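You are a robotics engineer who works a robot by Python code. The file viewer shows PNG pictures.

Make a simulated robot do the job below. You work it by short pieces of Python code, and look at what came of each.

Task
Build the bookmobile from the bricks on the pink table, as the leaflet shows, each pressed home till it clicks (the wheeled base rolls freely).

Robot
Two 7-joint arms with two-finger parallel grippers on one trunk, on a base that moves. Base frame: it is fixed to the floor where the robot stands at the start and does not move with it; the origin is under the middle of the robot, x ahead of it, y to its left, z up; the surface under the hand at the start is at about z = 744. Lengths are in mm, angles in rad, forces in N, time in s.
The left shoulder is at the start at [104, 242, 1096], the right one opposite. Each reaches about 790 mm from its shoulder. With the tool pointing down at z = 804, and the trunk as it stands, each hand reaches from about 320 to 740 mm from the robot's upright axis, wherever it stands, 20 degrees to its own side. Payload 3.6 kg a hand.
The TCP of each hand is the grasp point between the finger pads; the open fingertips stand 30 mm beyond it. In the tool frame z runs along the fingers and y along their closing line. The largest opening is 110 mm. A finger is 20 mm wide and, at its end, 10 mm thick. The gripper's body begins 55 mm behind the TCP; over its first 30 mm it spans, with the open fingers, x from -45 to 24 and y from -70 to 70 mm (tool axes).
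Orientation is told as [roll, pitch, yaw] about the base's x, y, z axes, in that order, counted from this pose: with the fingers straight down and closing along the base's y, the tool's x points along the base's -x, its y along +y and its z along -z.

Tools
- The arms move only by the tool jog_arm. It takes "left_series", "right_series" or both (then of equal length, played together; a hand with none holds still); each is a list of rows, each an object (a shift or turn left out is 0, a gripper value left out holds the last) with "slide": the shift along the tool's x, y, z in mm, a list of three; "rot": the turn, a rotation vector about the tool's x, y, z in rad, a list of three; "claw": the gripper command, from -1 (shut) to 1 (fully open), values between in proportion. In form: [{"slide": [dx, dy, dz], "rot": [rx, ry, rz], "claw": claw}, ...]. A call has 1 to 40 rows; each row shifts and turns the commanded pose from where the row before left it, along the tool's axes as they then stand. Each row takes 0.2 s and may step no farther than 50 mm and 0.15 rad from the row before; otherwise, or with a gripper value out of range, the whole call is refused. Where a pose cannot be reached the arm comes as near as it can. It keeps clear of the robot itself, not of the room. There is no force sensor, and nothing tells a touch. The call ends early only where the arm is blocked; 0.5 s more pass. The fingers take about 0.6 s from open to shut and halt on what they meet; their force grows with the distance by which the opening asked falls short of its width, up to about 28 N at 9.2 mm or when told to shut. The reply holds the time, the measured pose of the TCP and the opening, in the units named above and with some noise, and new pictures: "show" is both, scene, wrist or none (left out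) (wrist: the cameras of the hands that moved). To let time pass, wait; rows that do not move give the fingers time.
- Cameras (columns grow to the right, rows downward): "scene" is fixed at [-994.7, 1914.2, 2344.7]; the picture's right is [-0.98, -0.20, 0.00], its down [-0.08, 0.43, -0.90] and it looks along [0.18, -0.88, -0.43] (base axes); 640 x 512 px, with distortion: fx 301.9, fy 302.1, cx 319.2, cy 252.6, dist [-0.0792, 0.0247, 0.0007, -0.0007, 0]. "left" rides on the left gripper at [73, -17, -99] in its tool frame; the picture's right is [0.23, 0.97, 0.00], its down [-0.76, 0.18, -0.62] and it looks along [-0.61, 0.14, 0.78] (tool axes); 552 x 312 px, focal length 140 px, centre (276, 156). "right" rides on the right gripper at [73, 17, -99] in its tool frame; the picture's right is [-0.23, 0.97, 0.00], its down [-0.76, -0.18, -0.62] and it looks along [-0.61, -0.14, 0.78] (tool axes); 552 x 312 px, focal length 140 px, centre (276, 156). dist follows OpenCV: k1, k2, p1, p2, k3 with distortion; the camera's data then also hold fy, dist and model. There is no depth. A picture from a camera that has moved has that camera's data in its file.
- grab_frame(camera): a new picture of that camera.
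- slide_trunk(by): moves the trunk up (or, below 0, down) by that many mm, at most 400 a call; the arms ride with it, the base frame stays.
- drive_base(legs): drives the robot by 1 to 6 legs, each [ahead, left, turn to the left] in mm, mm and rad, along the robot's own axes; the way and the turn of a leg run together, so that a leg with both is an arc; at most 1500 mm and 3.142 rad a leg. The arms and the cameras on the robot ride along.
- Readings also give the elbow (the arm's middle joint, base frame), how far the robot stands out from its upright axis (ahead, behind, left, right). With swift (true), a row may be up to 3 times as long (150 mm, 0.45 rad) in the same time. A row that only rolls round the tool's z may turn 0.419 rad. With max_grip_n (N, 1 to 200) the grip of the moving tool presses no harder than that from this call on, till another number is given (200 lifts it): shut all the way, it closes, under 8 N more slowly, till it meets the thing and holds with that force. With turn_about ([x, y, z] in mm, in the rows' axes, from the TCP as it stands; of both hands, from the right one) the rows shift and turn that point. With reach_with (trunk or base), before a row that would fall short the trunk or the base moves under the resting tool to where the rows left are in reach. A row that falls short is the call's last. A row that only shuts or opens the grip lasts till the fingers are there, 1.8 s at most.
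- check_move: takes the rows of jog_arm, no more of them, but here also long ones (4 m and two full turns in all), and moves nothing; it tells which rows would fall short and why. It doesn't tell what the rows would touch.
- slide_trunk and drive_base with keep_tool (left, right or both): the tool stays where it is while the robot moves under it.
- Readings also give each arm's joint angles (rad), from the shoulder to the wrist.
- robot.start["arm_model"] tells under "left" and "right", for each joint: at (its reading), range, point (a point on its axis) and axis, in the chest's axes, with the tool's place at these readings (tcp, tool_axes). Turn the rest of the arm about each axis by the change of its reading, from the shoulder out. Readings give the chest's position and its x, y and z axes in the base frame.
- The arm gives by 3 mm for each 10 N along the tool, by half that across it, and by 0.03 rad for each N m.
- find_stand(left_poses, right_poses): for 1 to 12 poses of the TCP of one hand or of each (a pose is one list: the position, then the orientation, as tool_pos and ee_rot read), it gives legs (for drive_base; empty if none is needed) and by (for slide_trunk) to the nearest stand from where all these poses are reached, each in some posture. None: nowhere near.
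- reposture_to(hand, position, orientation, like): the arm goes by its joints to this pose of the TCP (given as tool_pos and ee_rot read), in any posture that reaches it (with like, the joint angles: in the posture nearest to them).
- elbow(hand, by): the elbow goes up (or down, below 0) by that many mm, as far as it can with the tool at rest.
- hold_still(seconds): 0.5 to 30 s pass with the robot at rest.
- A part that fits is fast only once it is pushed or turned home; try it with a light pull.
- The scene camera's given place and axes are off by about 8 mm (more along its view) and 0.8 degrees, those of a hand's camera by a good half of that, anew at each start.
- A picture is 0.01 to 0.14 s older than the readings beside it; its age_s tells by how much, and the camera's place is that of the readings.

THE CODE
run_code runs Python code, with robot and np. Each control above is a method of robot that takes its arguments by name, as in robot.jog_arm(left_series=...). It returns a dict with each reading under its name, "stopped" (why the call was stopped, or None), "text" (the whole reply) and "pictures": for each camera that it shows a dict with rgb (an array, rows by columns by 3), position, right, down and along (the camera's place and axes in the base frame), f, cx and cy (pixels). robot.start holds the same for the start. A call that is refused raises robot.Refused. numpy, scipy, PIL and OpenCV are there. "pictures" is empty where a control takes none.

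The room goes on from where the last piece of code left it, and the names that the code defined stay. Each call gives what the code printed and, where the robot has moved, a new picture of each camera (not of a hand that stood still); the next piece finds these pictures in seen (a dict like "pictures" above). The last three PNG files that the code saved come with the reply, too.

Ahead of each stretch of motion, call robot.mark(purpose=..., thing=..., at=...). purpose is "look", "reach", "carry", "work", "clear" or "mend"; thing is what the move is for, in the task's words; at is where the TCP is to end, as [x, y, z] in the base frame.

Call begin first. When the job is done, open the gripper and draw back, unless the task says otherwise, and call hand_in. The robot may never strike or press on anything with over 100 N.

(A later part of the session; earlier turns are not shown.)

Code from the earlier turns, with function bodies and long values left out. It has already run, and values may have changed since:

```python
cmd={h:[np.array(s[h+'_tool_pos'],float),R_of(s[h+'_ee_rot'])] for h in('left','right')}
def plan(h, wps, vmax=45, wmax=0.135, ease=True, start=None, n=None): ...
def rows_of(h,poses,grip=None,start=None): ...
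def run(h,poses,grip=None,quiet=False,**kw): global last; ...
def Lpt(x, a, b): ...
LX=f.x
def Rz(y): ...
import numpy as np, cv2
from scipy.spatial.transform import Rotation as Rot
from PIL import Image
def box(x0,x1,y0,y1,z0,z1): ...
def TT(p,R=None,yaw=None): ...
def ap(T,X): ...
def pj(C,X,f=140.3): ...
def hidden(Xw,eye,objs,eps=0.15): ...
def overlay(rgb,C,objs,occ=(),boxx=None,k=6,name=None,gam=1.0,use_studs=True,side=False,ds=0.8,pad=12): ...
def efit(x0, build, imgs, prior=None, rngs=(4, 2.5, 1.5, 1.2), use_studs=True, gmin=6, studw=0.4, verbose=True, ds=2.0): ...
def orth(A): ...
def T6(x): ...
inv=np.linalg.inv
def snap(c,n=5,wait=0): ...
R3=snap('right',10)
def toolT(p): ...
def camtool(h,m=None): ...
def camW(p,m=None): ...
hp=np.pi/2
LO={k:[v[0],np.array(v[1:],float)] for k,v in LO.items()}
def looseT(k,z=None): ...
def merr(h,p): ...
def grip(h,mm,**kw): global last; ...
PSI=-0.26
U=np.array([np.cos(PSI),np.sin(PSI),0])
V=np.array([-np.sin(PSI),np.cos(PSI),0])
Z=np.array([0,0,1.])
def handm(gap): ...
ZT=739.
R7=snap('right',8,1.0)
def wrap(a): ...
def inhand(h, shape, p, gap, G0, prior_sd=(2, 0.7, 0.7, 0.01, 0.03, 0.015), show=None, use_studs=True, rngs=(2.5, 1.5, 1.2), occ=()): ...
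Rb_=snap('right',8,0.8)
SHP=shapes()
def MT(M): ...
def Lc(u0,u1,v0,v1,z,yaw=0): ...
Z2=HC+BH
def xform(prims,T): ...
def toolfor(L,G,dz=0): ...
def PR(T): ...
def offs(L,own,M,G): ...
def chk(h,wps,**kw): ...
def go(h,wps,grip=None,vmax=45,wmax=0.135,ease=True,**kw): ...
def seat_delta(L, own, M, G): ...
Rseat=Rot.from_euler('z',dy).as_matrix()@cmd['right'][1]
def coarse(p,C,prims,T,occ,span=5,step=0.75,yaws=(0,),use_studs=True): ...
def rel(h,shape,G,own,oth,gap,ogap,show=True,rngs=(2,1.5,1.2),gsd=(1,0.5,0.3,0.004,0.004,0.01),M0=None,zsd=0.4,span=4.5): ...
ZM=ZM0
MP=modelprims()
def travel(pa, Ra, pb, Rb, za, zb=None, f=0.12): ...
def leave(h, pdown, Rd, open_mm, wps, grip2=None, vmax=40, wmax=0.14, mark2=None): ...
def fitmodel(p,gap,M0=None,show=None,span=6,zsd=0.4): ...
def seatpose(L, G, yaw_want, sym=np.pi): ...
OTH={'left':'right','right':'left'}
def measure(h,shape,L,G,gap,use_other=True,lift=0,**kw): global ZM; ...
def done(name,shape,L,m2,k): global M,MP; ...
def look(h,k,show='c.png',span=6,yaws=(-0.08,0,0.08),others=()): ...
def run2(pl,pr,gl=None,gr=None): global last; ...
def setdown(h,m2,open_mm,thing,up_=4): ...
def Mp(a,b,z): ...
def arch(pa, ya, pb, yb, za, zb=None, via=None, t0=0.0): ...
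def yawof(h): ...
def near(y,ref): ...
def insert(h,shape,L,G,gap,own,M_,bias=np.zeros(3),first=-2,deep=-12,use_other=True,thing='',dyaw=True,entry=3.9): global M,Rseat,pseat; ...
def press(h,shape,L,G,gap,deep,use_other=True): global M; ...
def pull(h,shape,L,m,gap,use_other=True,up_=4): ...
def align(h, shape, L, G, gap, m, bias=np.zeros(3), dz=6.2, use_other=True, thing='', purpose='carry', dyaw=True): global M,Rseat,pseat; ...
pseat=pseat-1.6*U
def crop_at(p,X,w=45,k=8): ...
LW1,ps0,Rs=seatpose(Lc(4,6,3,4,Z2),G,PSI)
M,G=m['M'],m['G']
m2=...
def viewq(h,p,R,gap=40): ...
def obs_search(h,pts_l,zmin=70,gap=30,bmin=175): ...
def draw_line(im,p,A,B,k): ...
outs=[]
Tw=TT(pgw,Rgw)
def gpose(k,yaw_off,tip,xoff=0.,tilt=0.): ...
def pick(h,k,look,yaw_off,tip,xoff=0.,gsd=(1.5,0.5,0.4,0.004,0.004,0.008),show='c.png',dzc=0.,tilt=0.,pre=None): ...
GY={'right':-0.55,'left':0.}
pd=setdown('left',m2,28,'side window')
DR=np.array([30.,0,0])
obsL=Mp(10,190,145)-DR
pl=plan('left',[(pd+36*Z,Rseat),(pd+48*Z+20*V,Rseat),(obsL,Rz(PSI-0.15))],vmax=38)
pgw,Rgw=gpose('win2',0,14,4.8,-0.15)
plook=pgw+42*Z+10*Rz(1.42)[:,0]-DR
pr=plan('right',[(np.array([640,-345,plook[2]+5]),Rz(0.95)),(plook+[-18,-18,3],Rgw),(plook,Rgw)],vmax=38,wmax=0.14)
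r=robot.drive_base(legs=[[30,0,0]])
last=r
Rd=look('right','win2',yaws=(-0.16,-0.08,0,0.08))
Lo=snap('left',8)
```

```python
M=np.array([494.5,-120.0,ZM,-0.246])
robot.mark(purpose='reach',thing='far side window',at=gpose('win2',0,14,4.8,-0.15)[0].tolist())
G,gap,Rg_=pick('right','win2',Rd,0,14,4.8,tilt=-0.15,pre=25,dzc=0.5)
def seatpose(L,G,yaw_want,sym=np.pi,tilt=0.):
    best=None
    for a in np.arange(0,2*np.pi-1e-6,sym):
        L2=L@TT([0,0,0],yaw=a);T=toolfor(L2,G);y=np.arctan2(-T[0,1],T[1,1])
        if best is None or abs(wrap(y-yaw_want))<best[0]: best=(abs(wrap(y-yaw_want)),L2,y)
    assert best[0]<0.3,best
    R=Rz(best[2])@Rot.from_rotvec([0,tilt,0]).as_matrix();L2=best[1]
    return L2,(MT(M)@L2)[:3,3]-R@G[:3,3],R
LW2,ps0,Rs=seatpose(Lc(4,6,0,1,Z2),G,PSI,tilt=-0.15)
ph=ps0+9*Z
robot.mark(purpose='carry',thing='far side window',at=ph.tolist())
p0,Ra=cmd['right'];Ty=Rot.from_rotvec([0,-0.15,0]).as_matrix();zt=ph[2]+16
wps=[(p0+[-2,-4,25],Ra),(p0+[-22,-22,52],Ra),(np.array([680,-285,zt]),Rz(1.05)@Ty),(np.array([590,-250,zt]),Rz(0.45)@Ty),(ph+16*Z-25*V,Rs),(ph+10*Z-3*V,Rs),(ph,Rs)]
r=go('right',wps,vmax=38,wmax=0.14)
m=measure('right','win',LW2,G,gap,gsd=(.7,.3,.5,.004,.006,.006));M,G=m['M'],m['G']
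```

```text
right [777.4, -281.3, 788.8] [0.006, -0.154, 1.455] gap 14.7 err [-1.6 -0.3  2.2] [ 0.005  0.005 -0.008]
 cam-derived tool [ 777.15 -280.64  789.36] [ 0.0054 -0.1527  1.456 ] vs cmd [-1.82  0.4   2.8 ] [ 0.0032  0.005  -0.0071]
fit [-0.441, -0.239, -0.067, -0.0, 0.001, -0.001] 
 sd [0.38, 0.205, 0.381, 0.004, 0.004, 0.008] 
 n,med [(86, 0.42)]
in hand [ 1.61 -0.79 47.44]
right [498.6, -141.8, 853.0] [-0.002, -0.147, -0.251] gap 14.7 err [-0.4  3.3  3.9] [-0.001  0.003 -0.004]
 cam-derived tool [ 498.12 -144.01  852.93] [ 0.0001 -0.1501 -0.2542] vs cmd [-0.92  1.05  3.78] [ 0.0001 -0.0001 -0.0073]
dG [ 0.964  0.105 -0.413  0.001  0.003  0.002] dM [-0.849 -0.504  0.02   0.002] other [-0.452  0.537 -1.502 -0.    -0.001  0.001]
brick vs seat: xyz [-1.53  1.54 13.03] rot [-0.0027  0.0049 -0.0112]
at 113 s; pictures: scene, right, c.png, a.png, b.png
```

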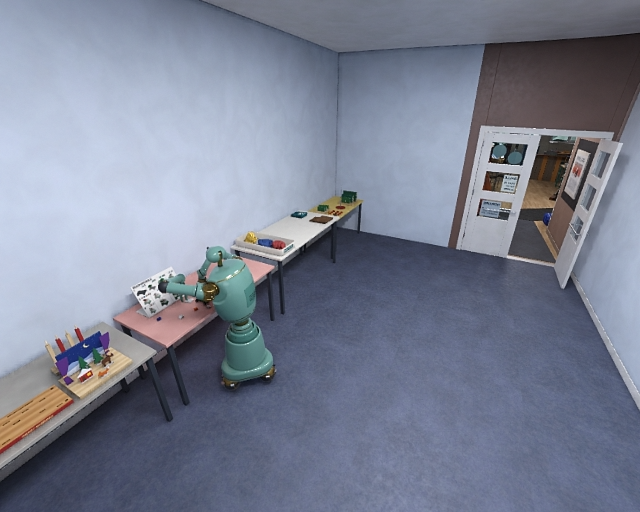

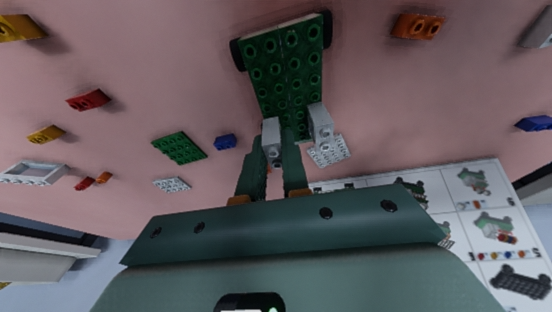

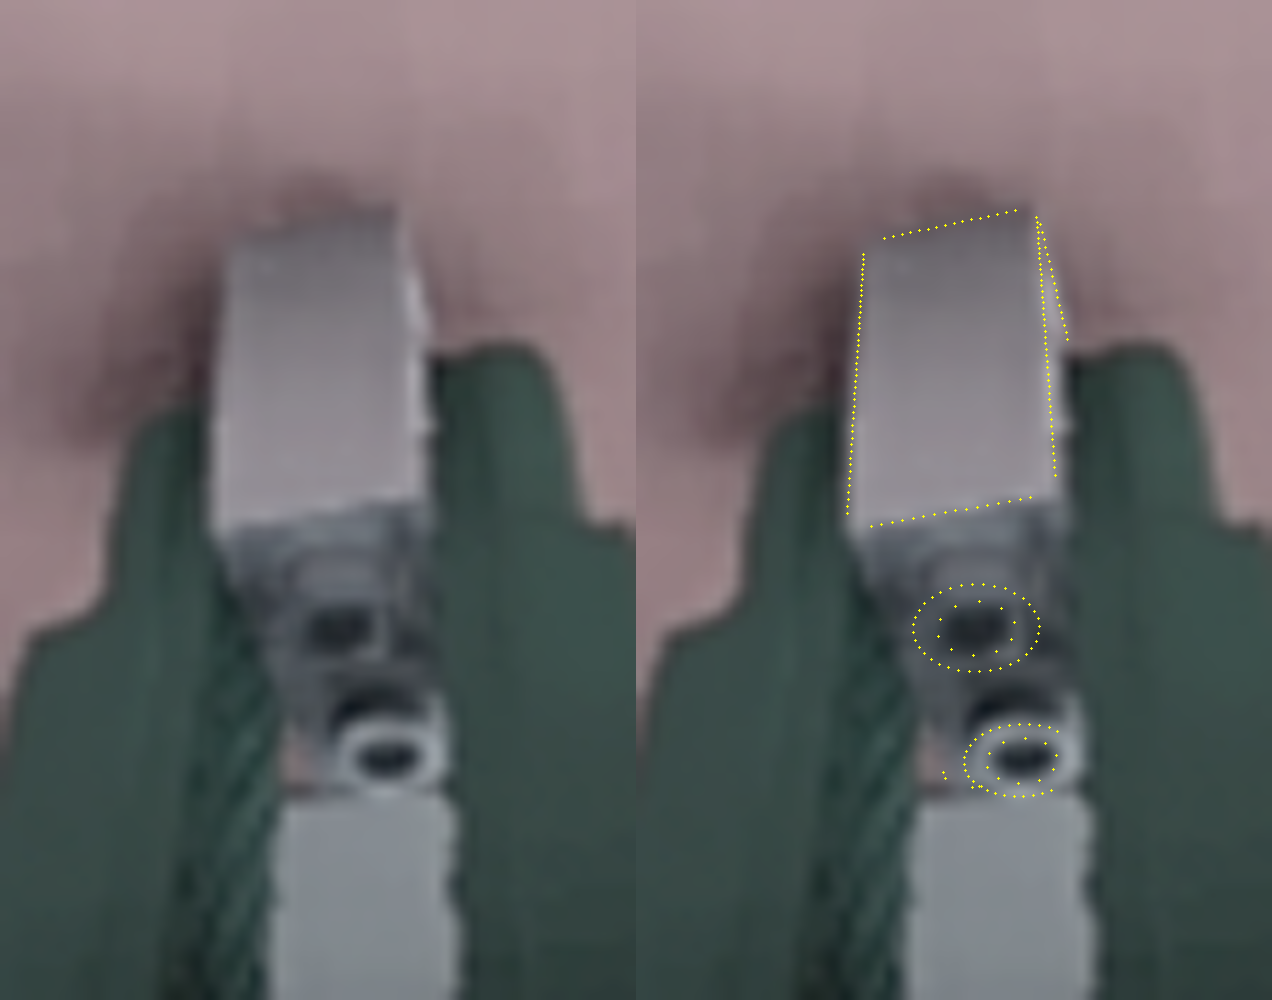

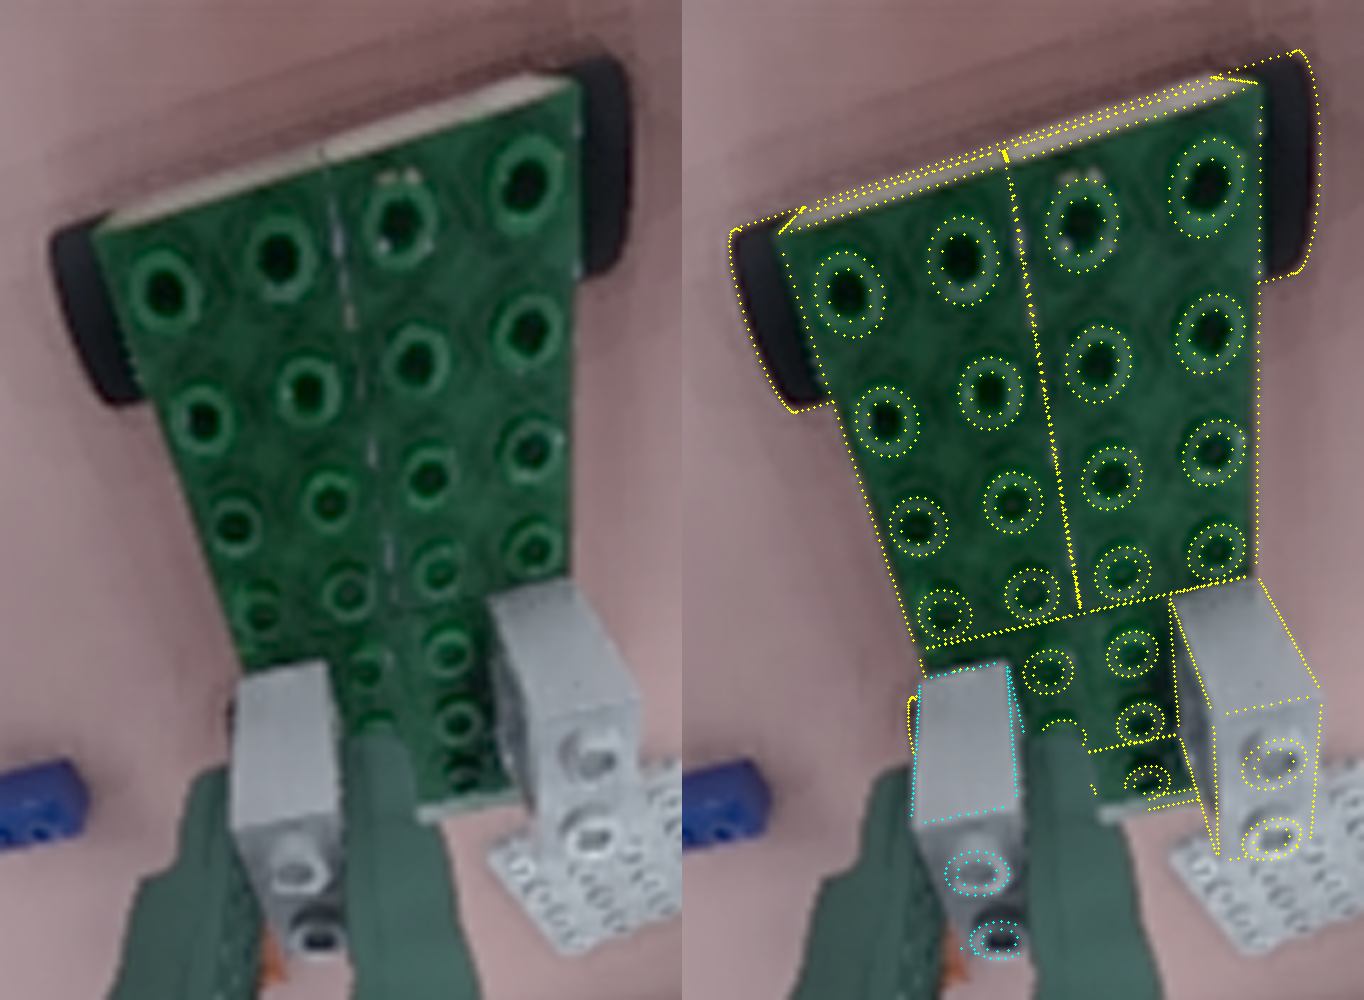

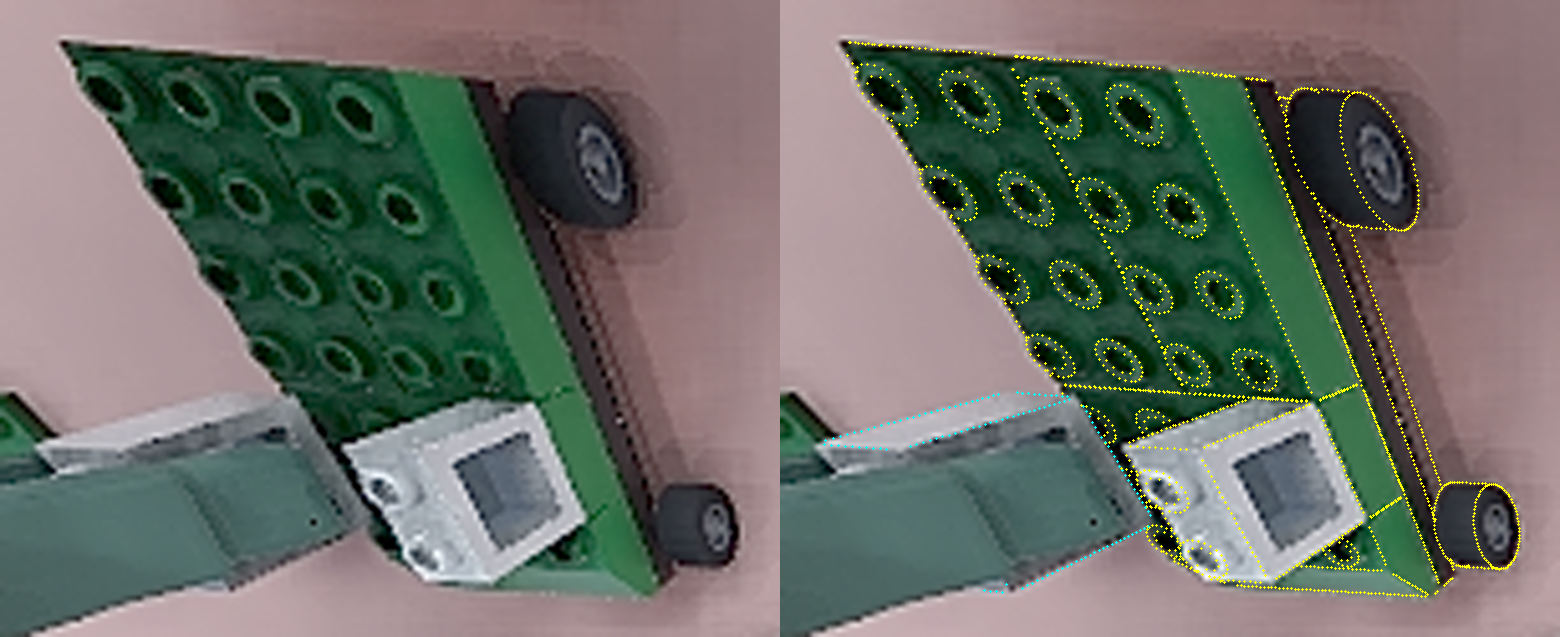

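```python
cmd['right'][0]=cmd['right'][0]+[-0.8,0.5,3.2];cmd['right'][1]=Rot.from_euler('z',-0.006).as_matrix()@cmd['right'][1]
def seat(h,shape,L,m,gap,thing,first,deep,bias=np.zeros(3),use_other=True,tol=0.9,dyaw=True):
    G=m['G'];v=m['v']
    if np.abs(v[:2]).max()>tol:
        m=align(h,shape,L,G,gap,m,bias=bias,dz=6.8,use_other=use_other,thing=thing,dyaw=dyaw);G=m['G'];dyaw=False
        if np.abs(m['v'][:2]).max()>1.5: print('OFF');return m,None,False
        bias=bias*0.5
    m=insert(h,shape,L,G,gap,m['own'],m['M'],bias=bias,first=first,deep=deep,thing=thing,use_other=use_other,dyaw=dyaw)
    if m['v'][2]>=0.9: return m,None,False
    m2,ok=pull(h,shape,L,m,gap,use_other=use_other);return m,m2,ok
m,m2,ok=seat('right','win',LW2,m,gap,'far side window',0,-6)
```

```text
cam-derived tool [ 500.68 -145.48  845.36] [ 0.0004 -0.1494 -0.2431] vs cmd [ 1.35  0.99 -0.76] [ 0.0005  0.0005 -0.0013]
dG [ 0.175  0.086 -0.249  0.001  0.002  0.001] dM [ 1.211  0.839 -0.441  0.001] other [ 0.744  1.469 -1.835  0.    -0.001  0.002]
brick vs seat: xyz [ 0.06 -0.25  6.14] rot [-0.0033  0.0073 -0.0027]
 cam-derived tool [ 500.79 -145.43  841.26] [ 0.0009 -0.1518 -0.2436] vs cmd [1.45 0.8  1.29] [ 0.0005 -0.002  -0.0017]
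dG [ 0.146  0.071 -0.548  0.001  0.004  0.001] dM [-0.02   0.08  -0.424 -0.004] other [ 0.998  1.687 -1.775  0.    -0.001  0.002]
brick vs seat: xyz [ 0.13 -0.1   2.56] rot [-0.0038  0.0085 -0.0003]
force 4.3
 cam-derived tool [ 500.42 -144.78  839.73] [ 0.0008 -0.1583 -0.2437] vs cmd [1.09 1.44 5.75] [-0.0012 -0.0083 -0.0019]
dG [-0.157  0.025 -0.493  0.001  0.002  0.001] dM [0.256 0.467 0.058 0.   ] other [ 2.778  1.726 -0.041 -0.001 -0.002  0.003]
brick vs seat: xyz [ 0.09 -0.14  0.56] rot [-0.004   0.0007 -0.0011]
force 19.2
 cam-derived tool [ 500.37 -145.8   842.24] [-0.0024 -0.1498 -0.2423] vs cmd [ 1.04  0.43 -1.74] [-0.0023  0.0008 -0.0009]
dG [ 0.344  0.116 -1.411  0.002  0.     0.001] dM [-1.024 -0.966 -0.787  0.011] other [ 0.284  0.613 -0.915  0.007 -0.008  0.005]
brick vs seat: xyz [-0.22 -0.19  0.72] rot [-0.0082  0.0073 -0.0113]
pull: model lifted by 3.21 holds
at 117 s; pictures: scene, right, a.png, b.png
```

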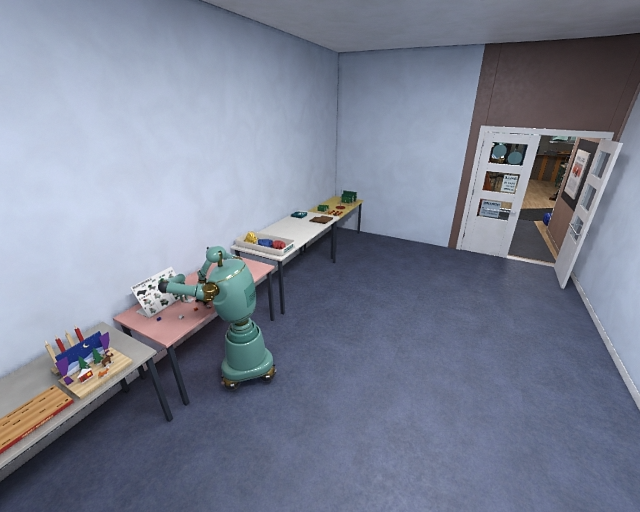

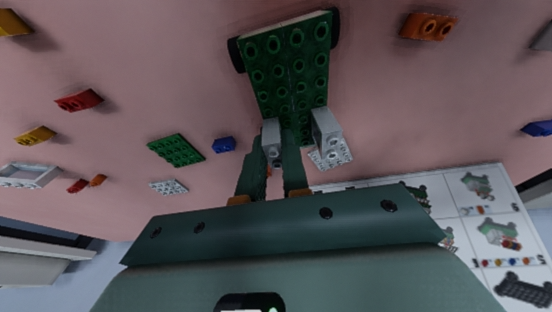

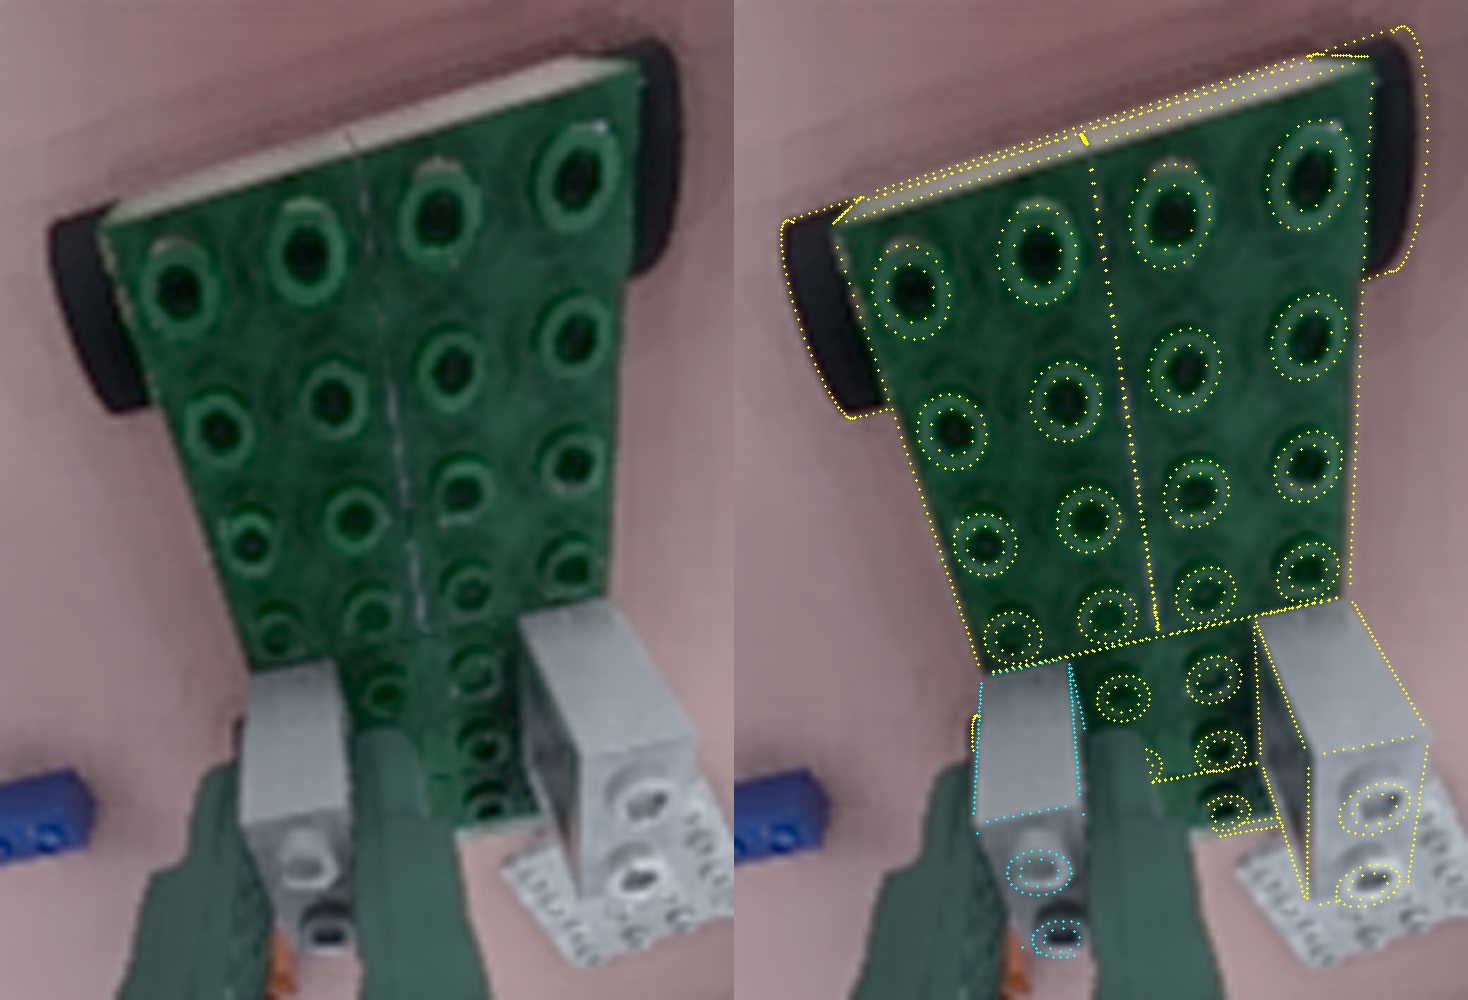

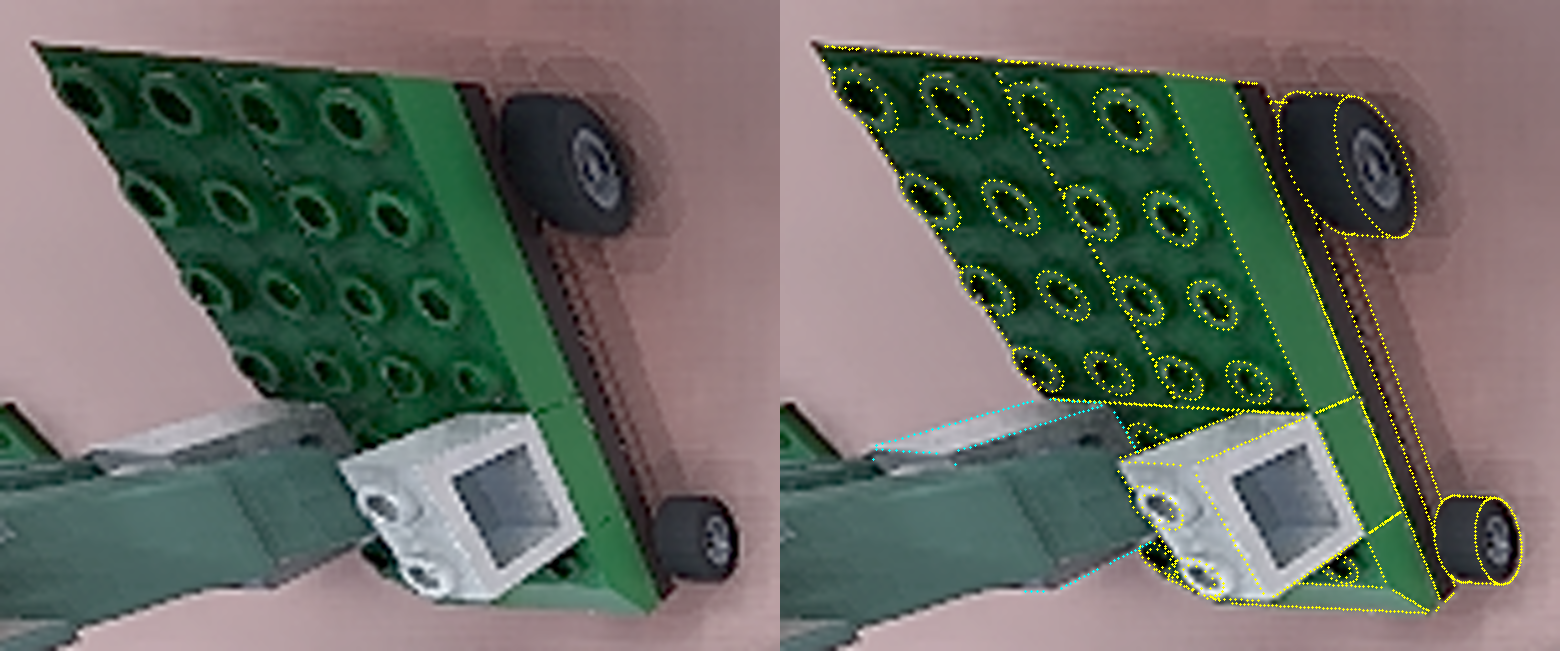

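```python
def joint6(h,shape,L,m,gap,show=True):
    # model pose free in 6 dof (own view), brick = seat + small offset
    own,oth=m['own'],m['oth'];To=toolT(own);HM=handm(gap)
    for q in HM: q['grow']=0.8
    T0=MT(m['M']);cm=m['M'][:3]+[0,0,50];Co=camW(own);views=[own]+([oth] if oth is not None else [])
    x0=np.zeros(18)
    if oth is not None:
        Ct=camW(oth);OM=[(handm(last[OTH[h]+'_finger_gap']),toolT(oth))]
        x0[12:14]=-coarse(oth,Ct,MP,T0,[(HM,To)]+OM,6)[:2]
    def b(x):
        Tm=T0@TT([0,0,50])@T6(x[:6])@TT([0,0,-50]);objs=[(MP,Tm),(SHP[shape],Tm@L@T6(x[6:12]))];out=[(Co,objs,[(HM,To)])]
        if oth is not None: out.append((TT(cm)@T6(x[12:])@TT(-cm)@Ct,objs,[(HM,To)]+OM))
        return out
    sd=np.r_[3,3,3,.05,.05,.05,.15,.15,2,.02,.02,.005,3,3,2,.01,.01,.01]
    x=efit(x0,b,[p['rgb'] for p in views],prior=lambda x:x/sd,rngs=(3,2,1.5,1.2),studw=0.6,verbose=False)
    print('model',x[:6].round(3),'joint',x[6:12].round(3),'other',x[12:].round(3))
    if show:
        for (C,objs,oc),p,nm in zip(b(x),views,('a.png','b.png')): overlay(p['rgb'],C,objs,oc,k=None,name=nm,gam=0.6,side=True,pad=8,ds=1.2)
    return x
joint6('right','win',LW2,m,gap,show=False);joint6('right','win',LW2,m2,gap);
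```

```text
model [ 0.011 -0.003 -0.191 -0.006  0.006 -0.001] joint [ 0.03  -0.033  0.527  0.003  0.002 -0.001] other [ 2.837  1.774 -0.164 -0.006  0.001  0.005]
model [ 0.47  -0.155 -1.167 -0.033  0.014 -0.009] joint [ 0.012 -0.05   0.335  0.02   0.002 -0.001] other [ 0.791  0.605 -1.849 -0.011  0.004  0.001]
at 117 s; pictures: a.png, b.png
```

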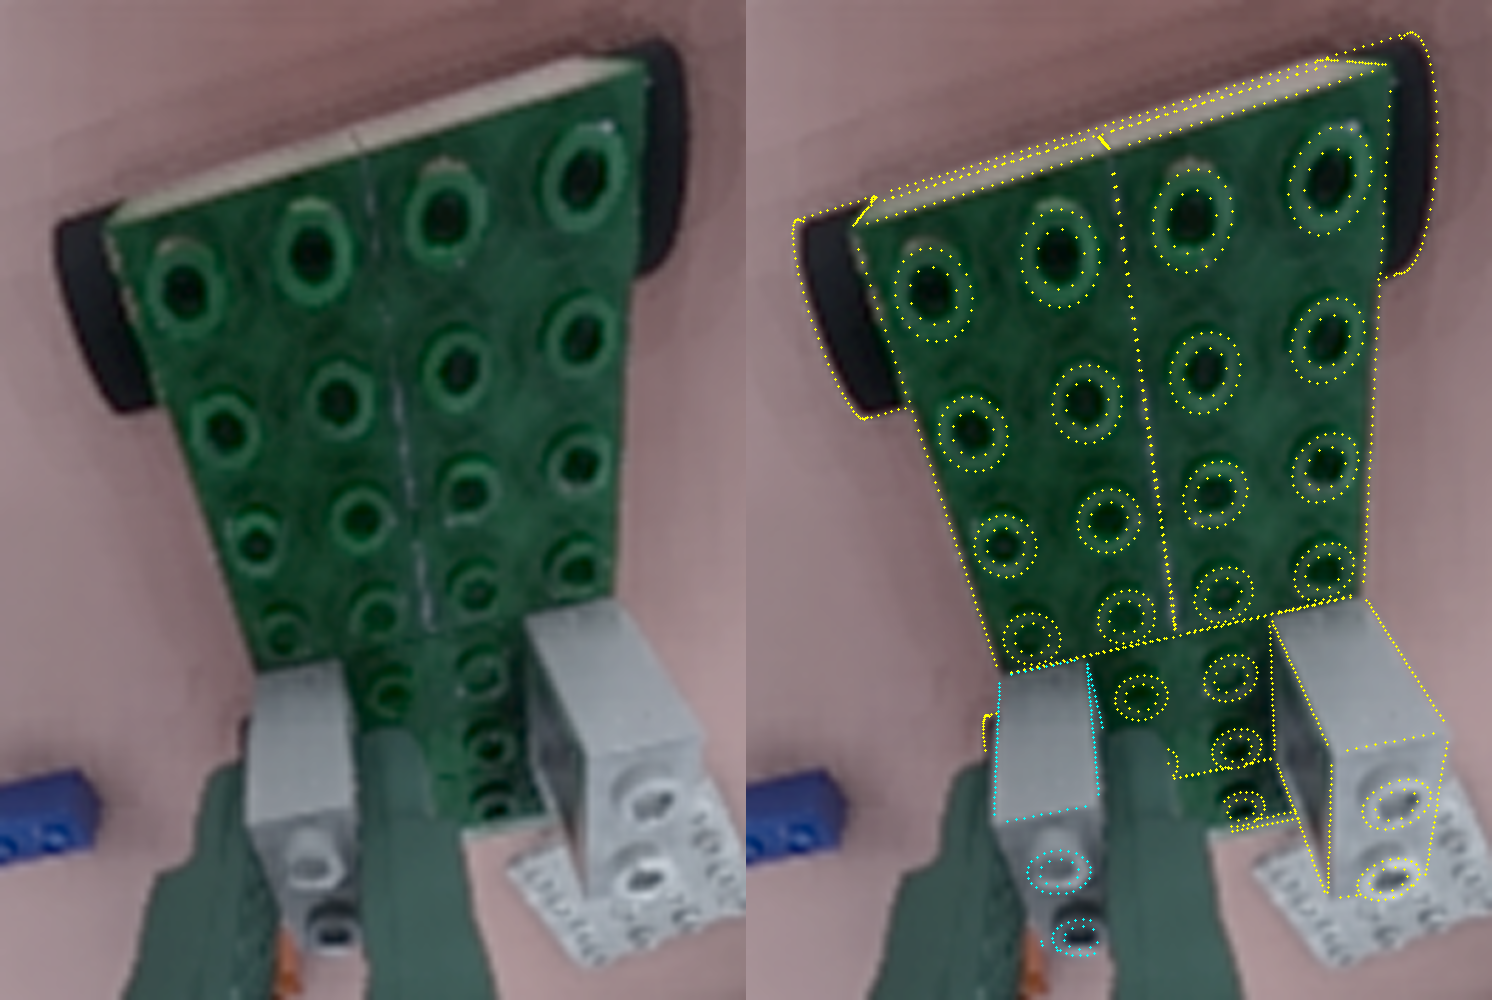

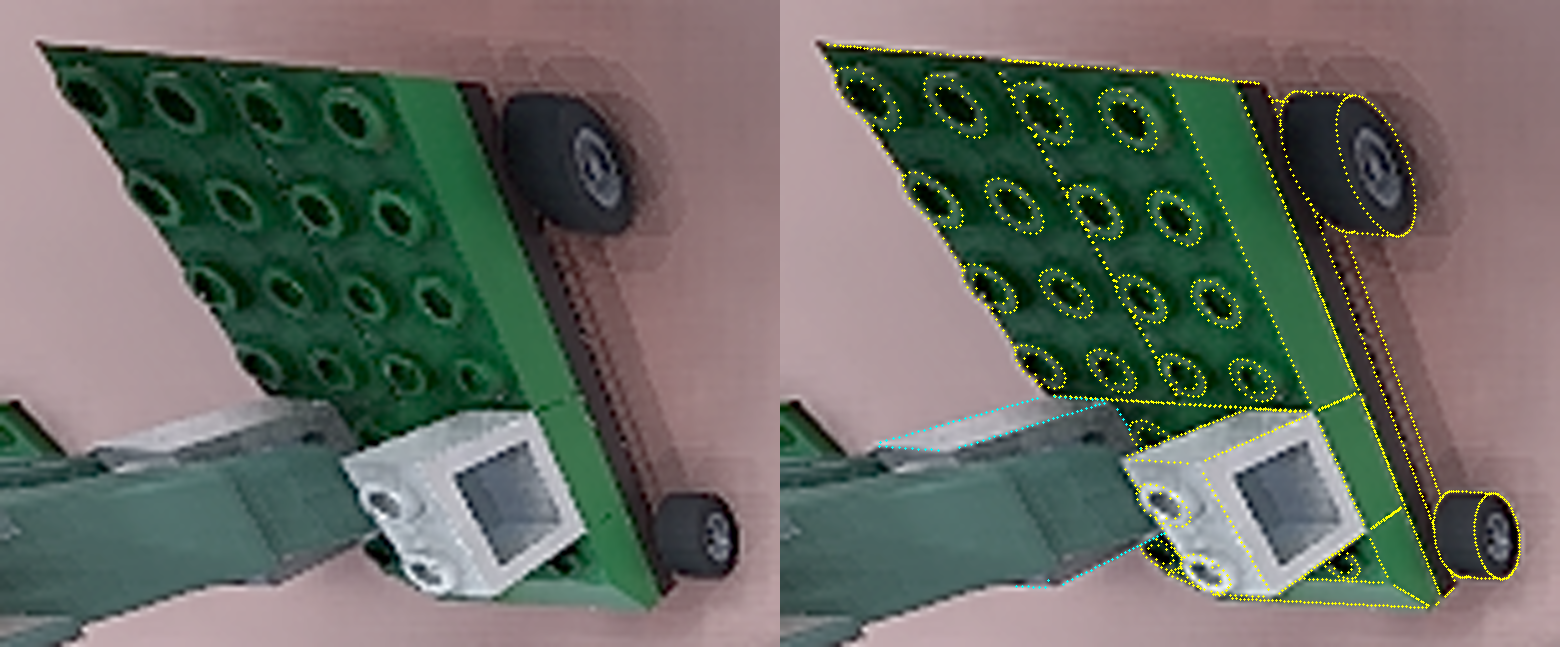

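```python
robot.mark(purpose='work',thing='far side window',at=pseat.tolist())
mb=press('right','win',LW2,m['G0'],gap,-10)
joint6('right','win',LW2,mb,gap,show=False)
print('shift of the model in the own picture between the two presses',cv2.phaseCorrelate(m['own']['rgb'][10:125,225:345,1].astype(np.float32),mb['own']['rgb'][10:125,225:345,1].astype(np.float32)))
m2,ok=pull('right','win',LW2,mb,gap)
joint6('right','win',LW2,m2,gap);
```

```text
cam-derived tool [ 499.57 -144.68  839.64] [-0.0002 -0.156  -0.2444] vs cmd [0.24 1.54 9.66] [-0.0016 -0.0057 -0.0027]
dG [-0.074  0.024 -0.601  0.001  0.002  0.001] dM [-1.023  0.017  0.171  0.002] other [ 0.537  1.497 -1.009 -0.002 -0.002  0.001]
brick vs seat: xyz [-0.02 -0.1   0.44] rot [-0.0048  0.0032 -0.0046]
force 32.2
model [ 0.025 -0.03  -0.229 -0.008  0.007 -0.001] joint [ 0.012 -0.02   0.401  0.003  0.002 -0.001] other [ 0.582  1.445 -1.239 -0.01   0.003  0.002]
shift of the model in the own picture between the two presses ((-0.28705605846119653, 0.07005370069631311), 0.9722071286042532)
 cam-derived tool [ 500.58 -144.14  843.23] [-0.0016 -0.1487 -0.2429] vs cmd [ 1.25  2.08 -0.75] [-0.0012  0.0017 -0.0014]
dG [ 0.29   0.13  -1.509  0.001 -0.002  0.001] dM [0.222 0.752 0.295 0.009] other [ 0.232  1.027  0.556  0.007 -0.005  0.005]
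brick vs seat: xyz [-0.23 -0.23  0.72] rot [-0.0064  0.0062 -0.012 ]
pull: model lifted by 4.3 holds
model [ 0.455 -0.2   -1.112 -0.031  0.012 -0.009] joint [ 0.01  -0.025  0.417  0.016  0.001 -0.001] other [ 0.728  1.105 -0.196 -0.011  0.007  0.002]
at 120 s; pictures: scene, a.png, b.png
```

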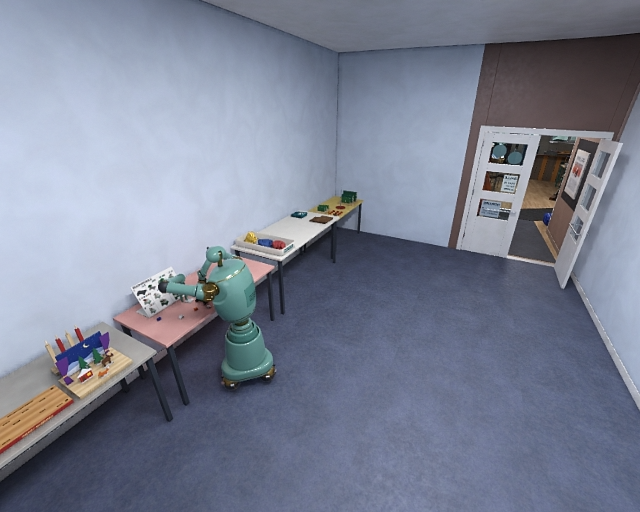

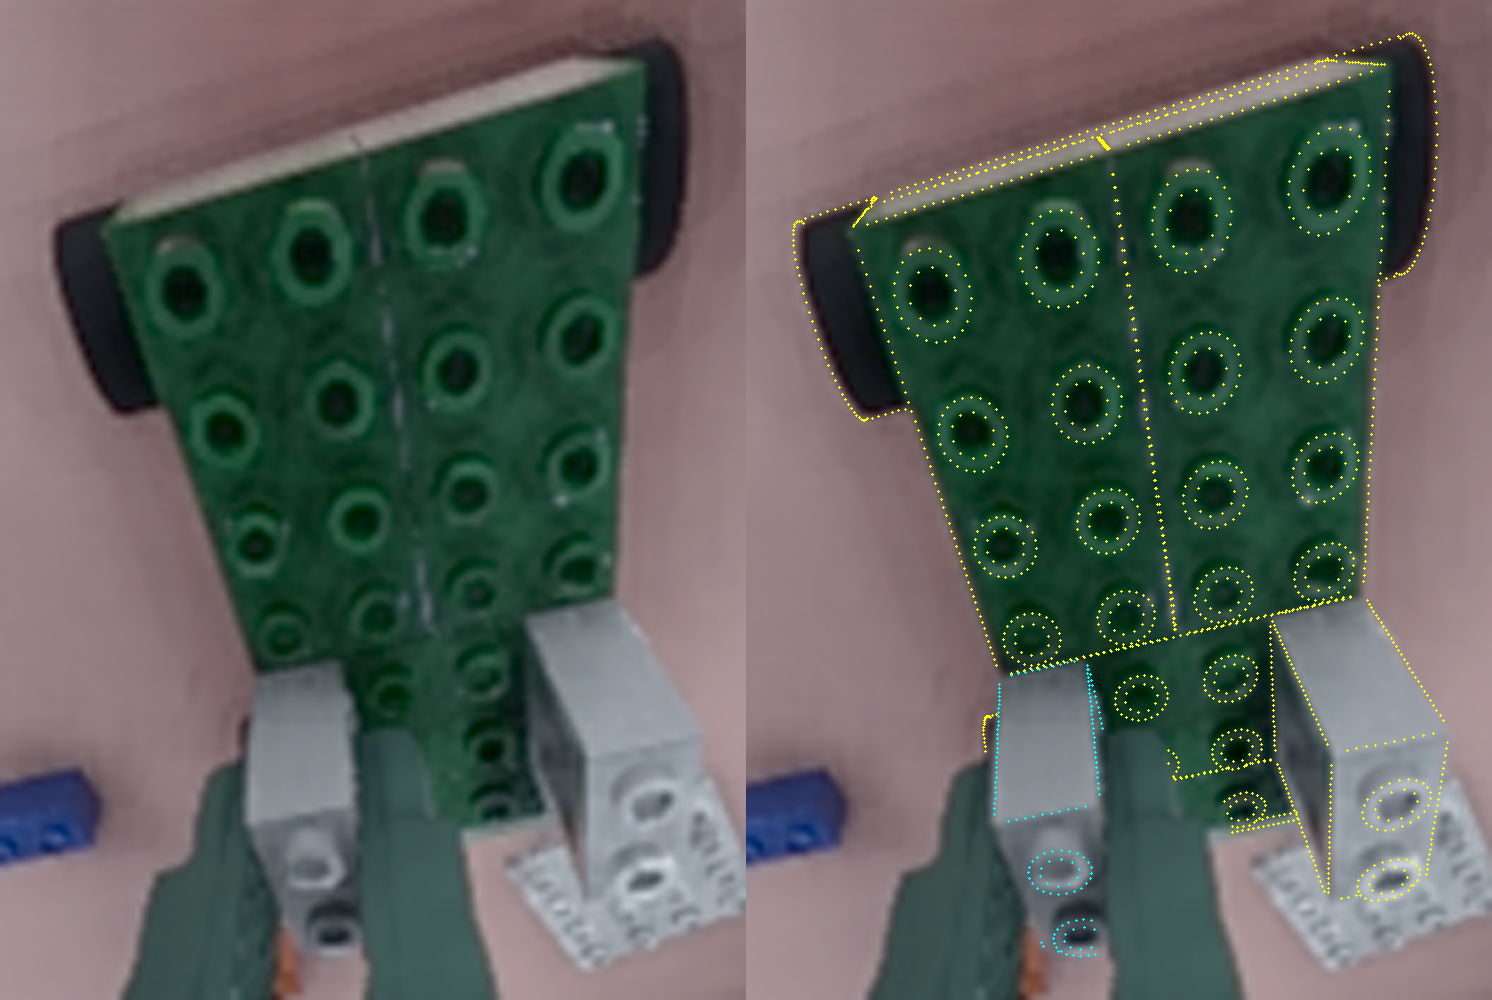

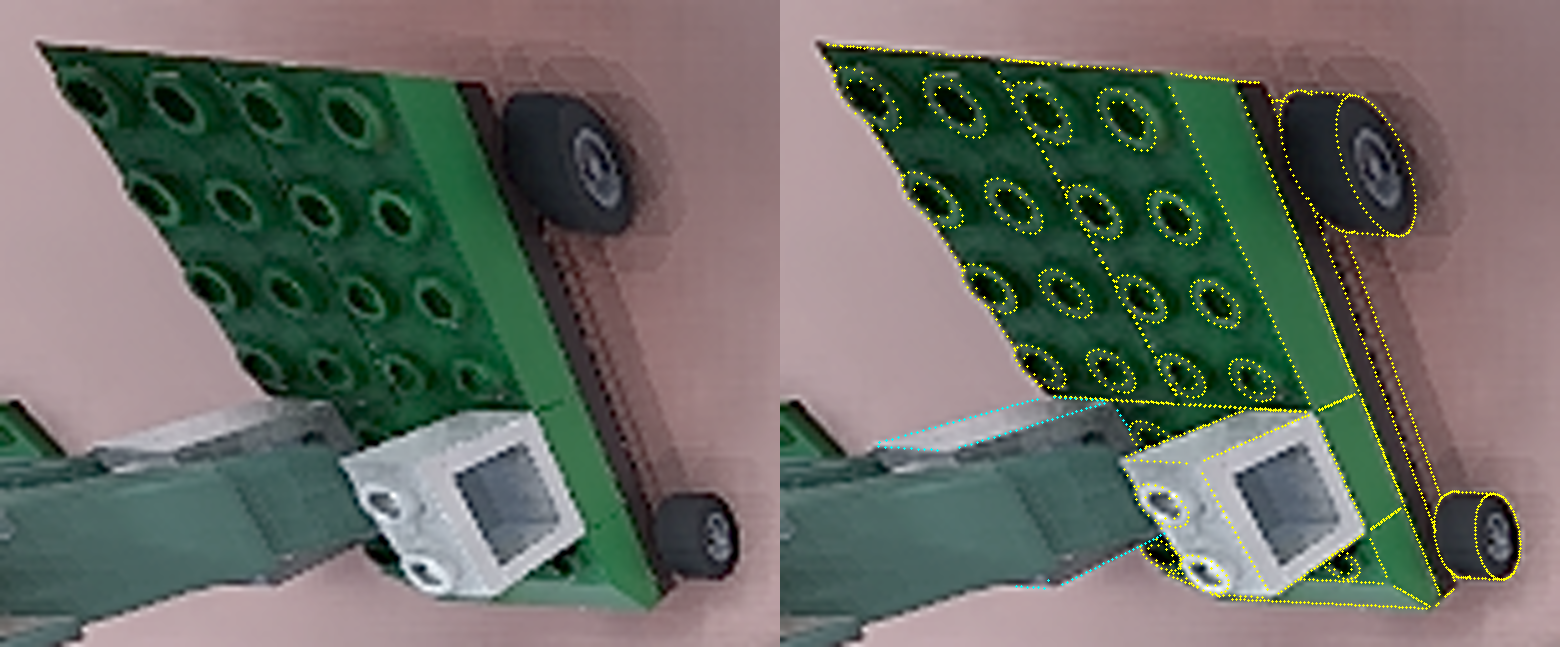

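```python
m2['M'][3]=mb['M'][3];m2['M'][:2]=mb['M'][:2]
done('W2','win',LW2,m2,'win2')
pd=setdown('right',m2,28,'far side window')
pg,Rg=gpose('scr',0,14,-3.5)
robot.mark(purpose='reach',thing='windscreen',at=pg.tolist())
wps=[(pd+26*Z,Rseat),(pd+38*Z-18*V,Rseat),(np.array([440,-440,pg[2]+70]),Rz(-0.55)),(pg+[3,18,48],Rg),(pg+36*Z,Rg)]
poses=plan('right',wps,40,0.14);t=robot.check_move(right_series=rows_of('right',poses))['text'];assert 'every row' in t,t
r=run('right',poses,{3:82})
Rd=look('right','scr')
Lo=snap('left',8);Ml=fitmodel(Lo,28,show='b.png');
```

```text
right [412.5, -588.5, 821.2] [0.0, -0.002, -0.653] gap 82.3 err [ 0.2  0.  -0.9] [-0.001 -0.002  0.001]
 cam-derived tool [ 413.22 -590.07  821.99] [ 0.0008 -0.0014 -0.6529] vs cmd [ 0.91 -1.54 -0.07] [-0.0002 -0.0016  0.0013]
fit [407.374, -586.597, -0.7, 742.06] 
 sd [0.194, 0.186, 0.01, 0.01] 
 n,med [(188, 0.31)]
model [ 493.845 -120.779  741.898   -0.248]
at 124 s; pictures: scene, right, c.png, b.png
```

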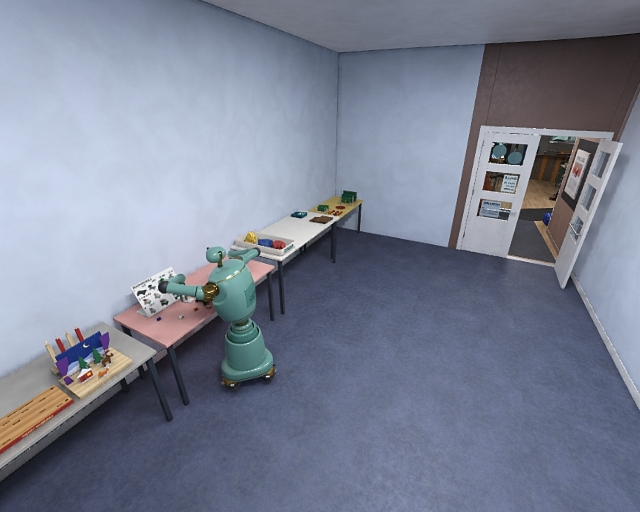

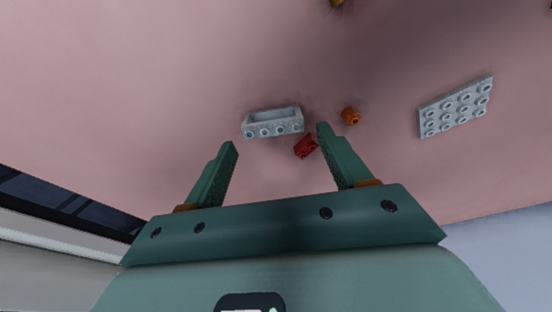

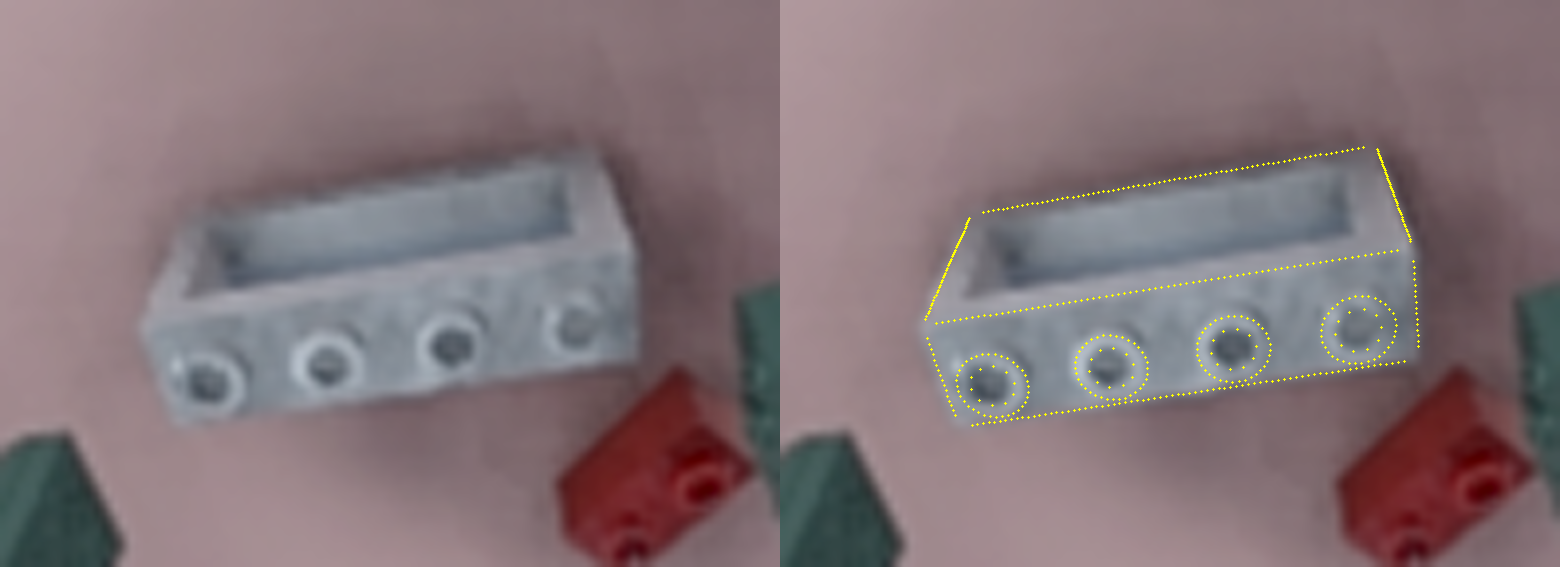

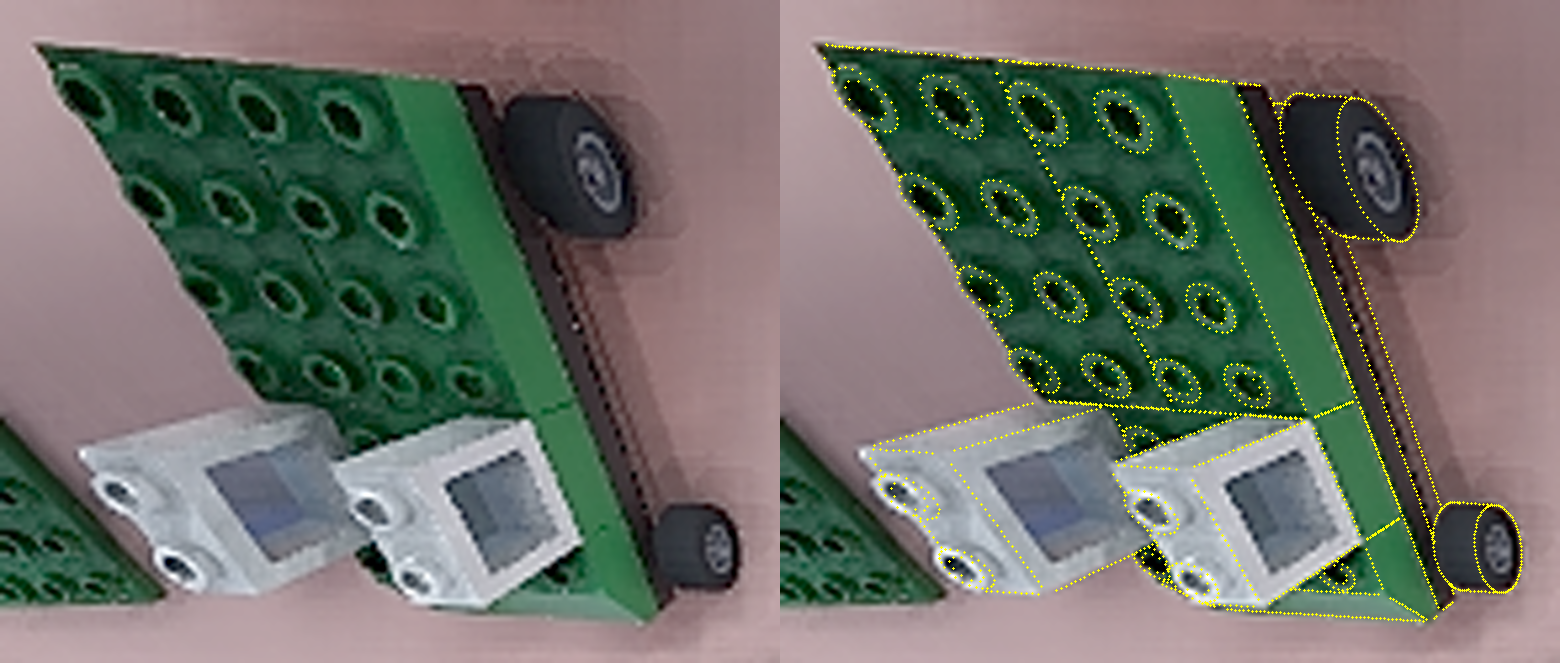

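```python
robot.mark(purpose='reach',thing='windscreen',at=gpose('scr',0,14,-4)[0].tolist())
G,gap,Rg_=pick('right','scr',Rd,0,14,-4,pre=26,gsd=(1.5,0.5,0.5,0.004,0.004,0.008))
LSC,ps0,Rs=seatpose(Lc(6,7,0,4,Z2),G,PSI)
ph=ps0+9*Z+4*U
robot.mark(purpose='carry',thing='windscreen',at=ph.tolist())
p0,Ra=cmd['right'];zt=ph[2]+8
wps=[(p0+30*Z,Ra),(p0+[6,25,52],Ra),(np.array([480,-350,zt]),Rz(-0.4)),(ph+8*Z+14*U-90*V,Rs),(ph+8*Z+14*U-15*V,Rs),(ph+4*Z+6*U,Rs),(ph,Rs)]
r=go('right',wps,vmax=38,wmax=0.14)
m=measure('right','scr',LSC,G,gap,gsd=(.7,.3,.5,.004,.006,.006));M,G=m['M'],m['G']
```

```text
right [410.4, -586.5, 784.6] [-0.001, 0.005, -0.7] gap 63.1 err [ 0.6  1.5 -1.5] [0.002 0.004 0.   ]
 cam-derived tool [ 411.49 -587.73  786.06] [-0.0021  0.0038 -0.6996] vs cmd [1.74 0.29 0.  ] [0.0008 0.0042 0.0006]
fit [0.16, 0.291, -0.434, -0.0, 0.001, 0.002] 
 sd [0.301, 0.205, 0.402, 0.004, 0.004, 0.005] 
 n,med [(199, 0.34)]
in hand [ 4.03 -0.26 43.59]
right [540.1, -128.7, 844.3] [0.004, 0.001, -0.239] gap 63.1 err [-0.6  1.8 -1.3] [0.004 0.    0.002]
 cam-derived tool [ 540.78 -129.96  843.87] [ 0.0035  0.0009 -0.2394] vs cmd [ 0.05  0.53 -1.71] [0.0036 0.0001 0.0019]
dG [ 0.59  -0.058 -0.422  0.001 -0.001 -0.002] dM [-1.225 -1.684  0.163 -0.   ] other [-0.933  0.064  0.105  0.001  0.001  0.003]
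brick vs seat: xyz [4.09 2.48 7.55] rot [ 0.004  -0.001   0.0041]
at 130 s; pictures: scene, right, c.png, a.png, b.png
```

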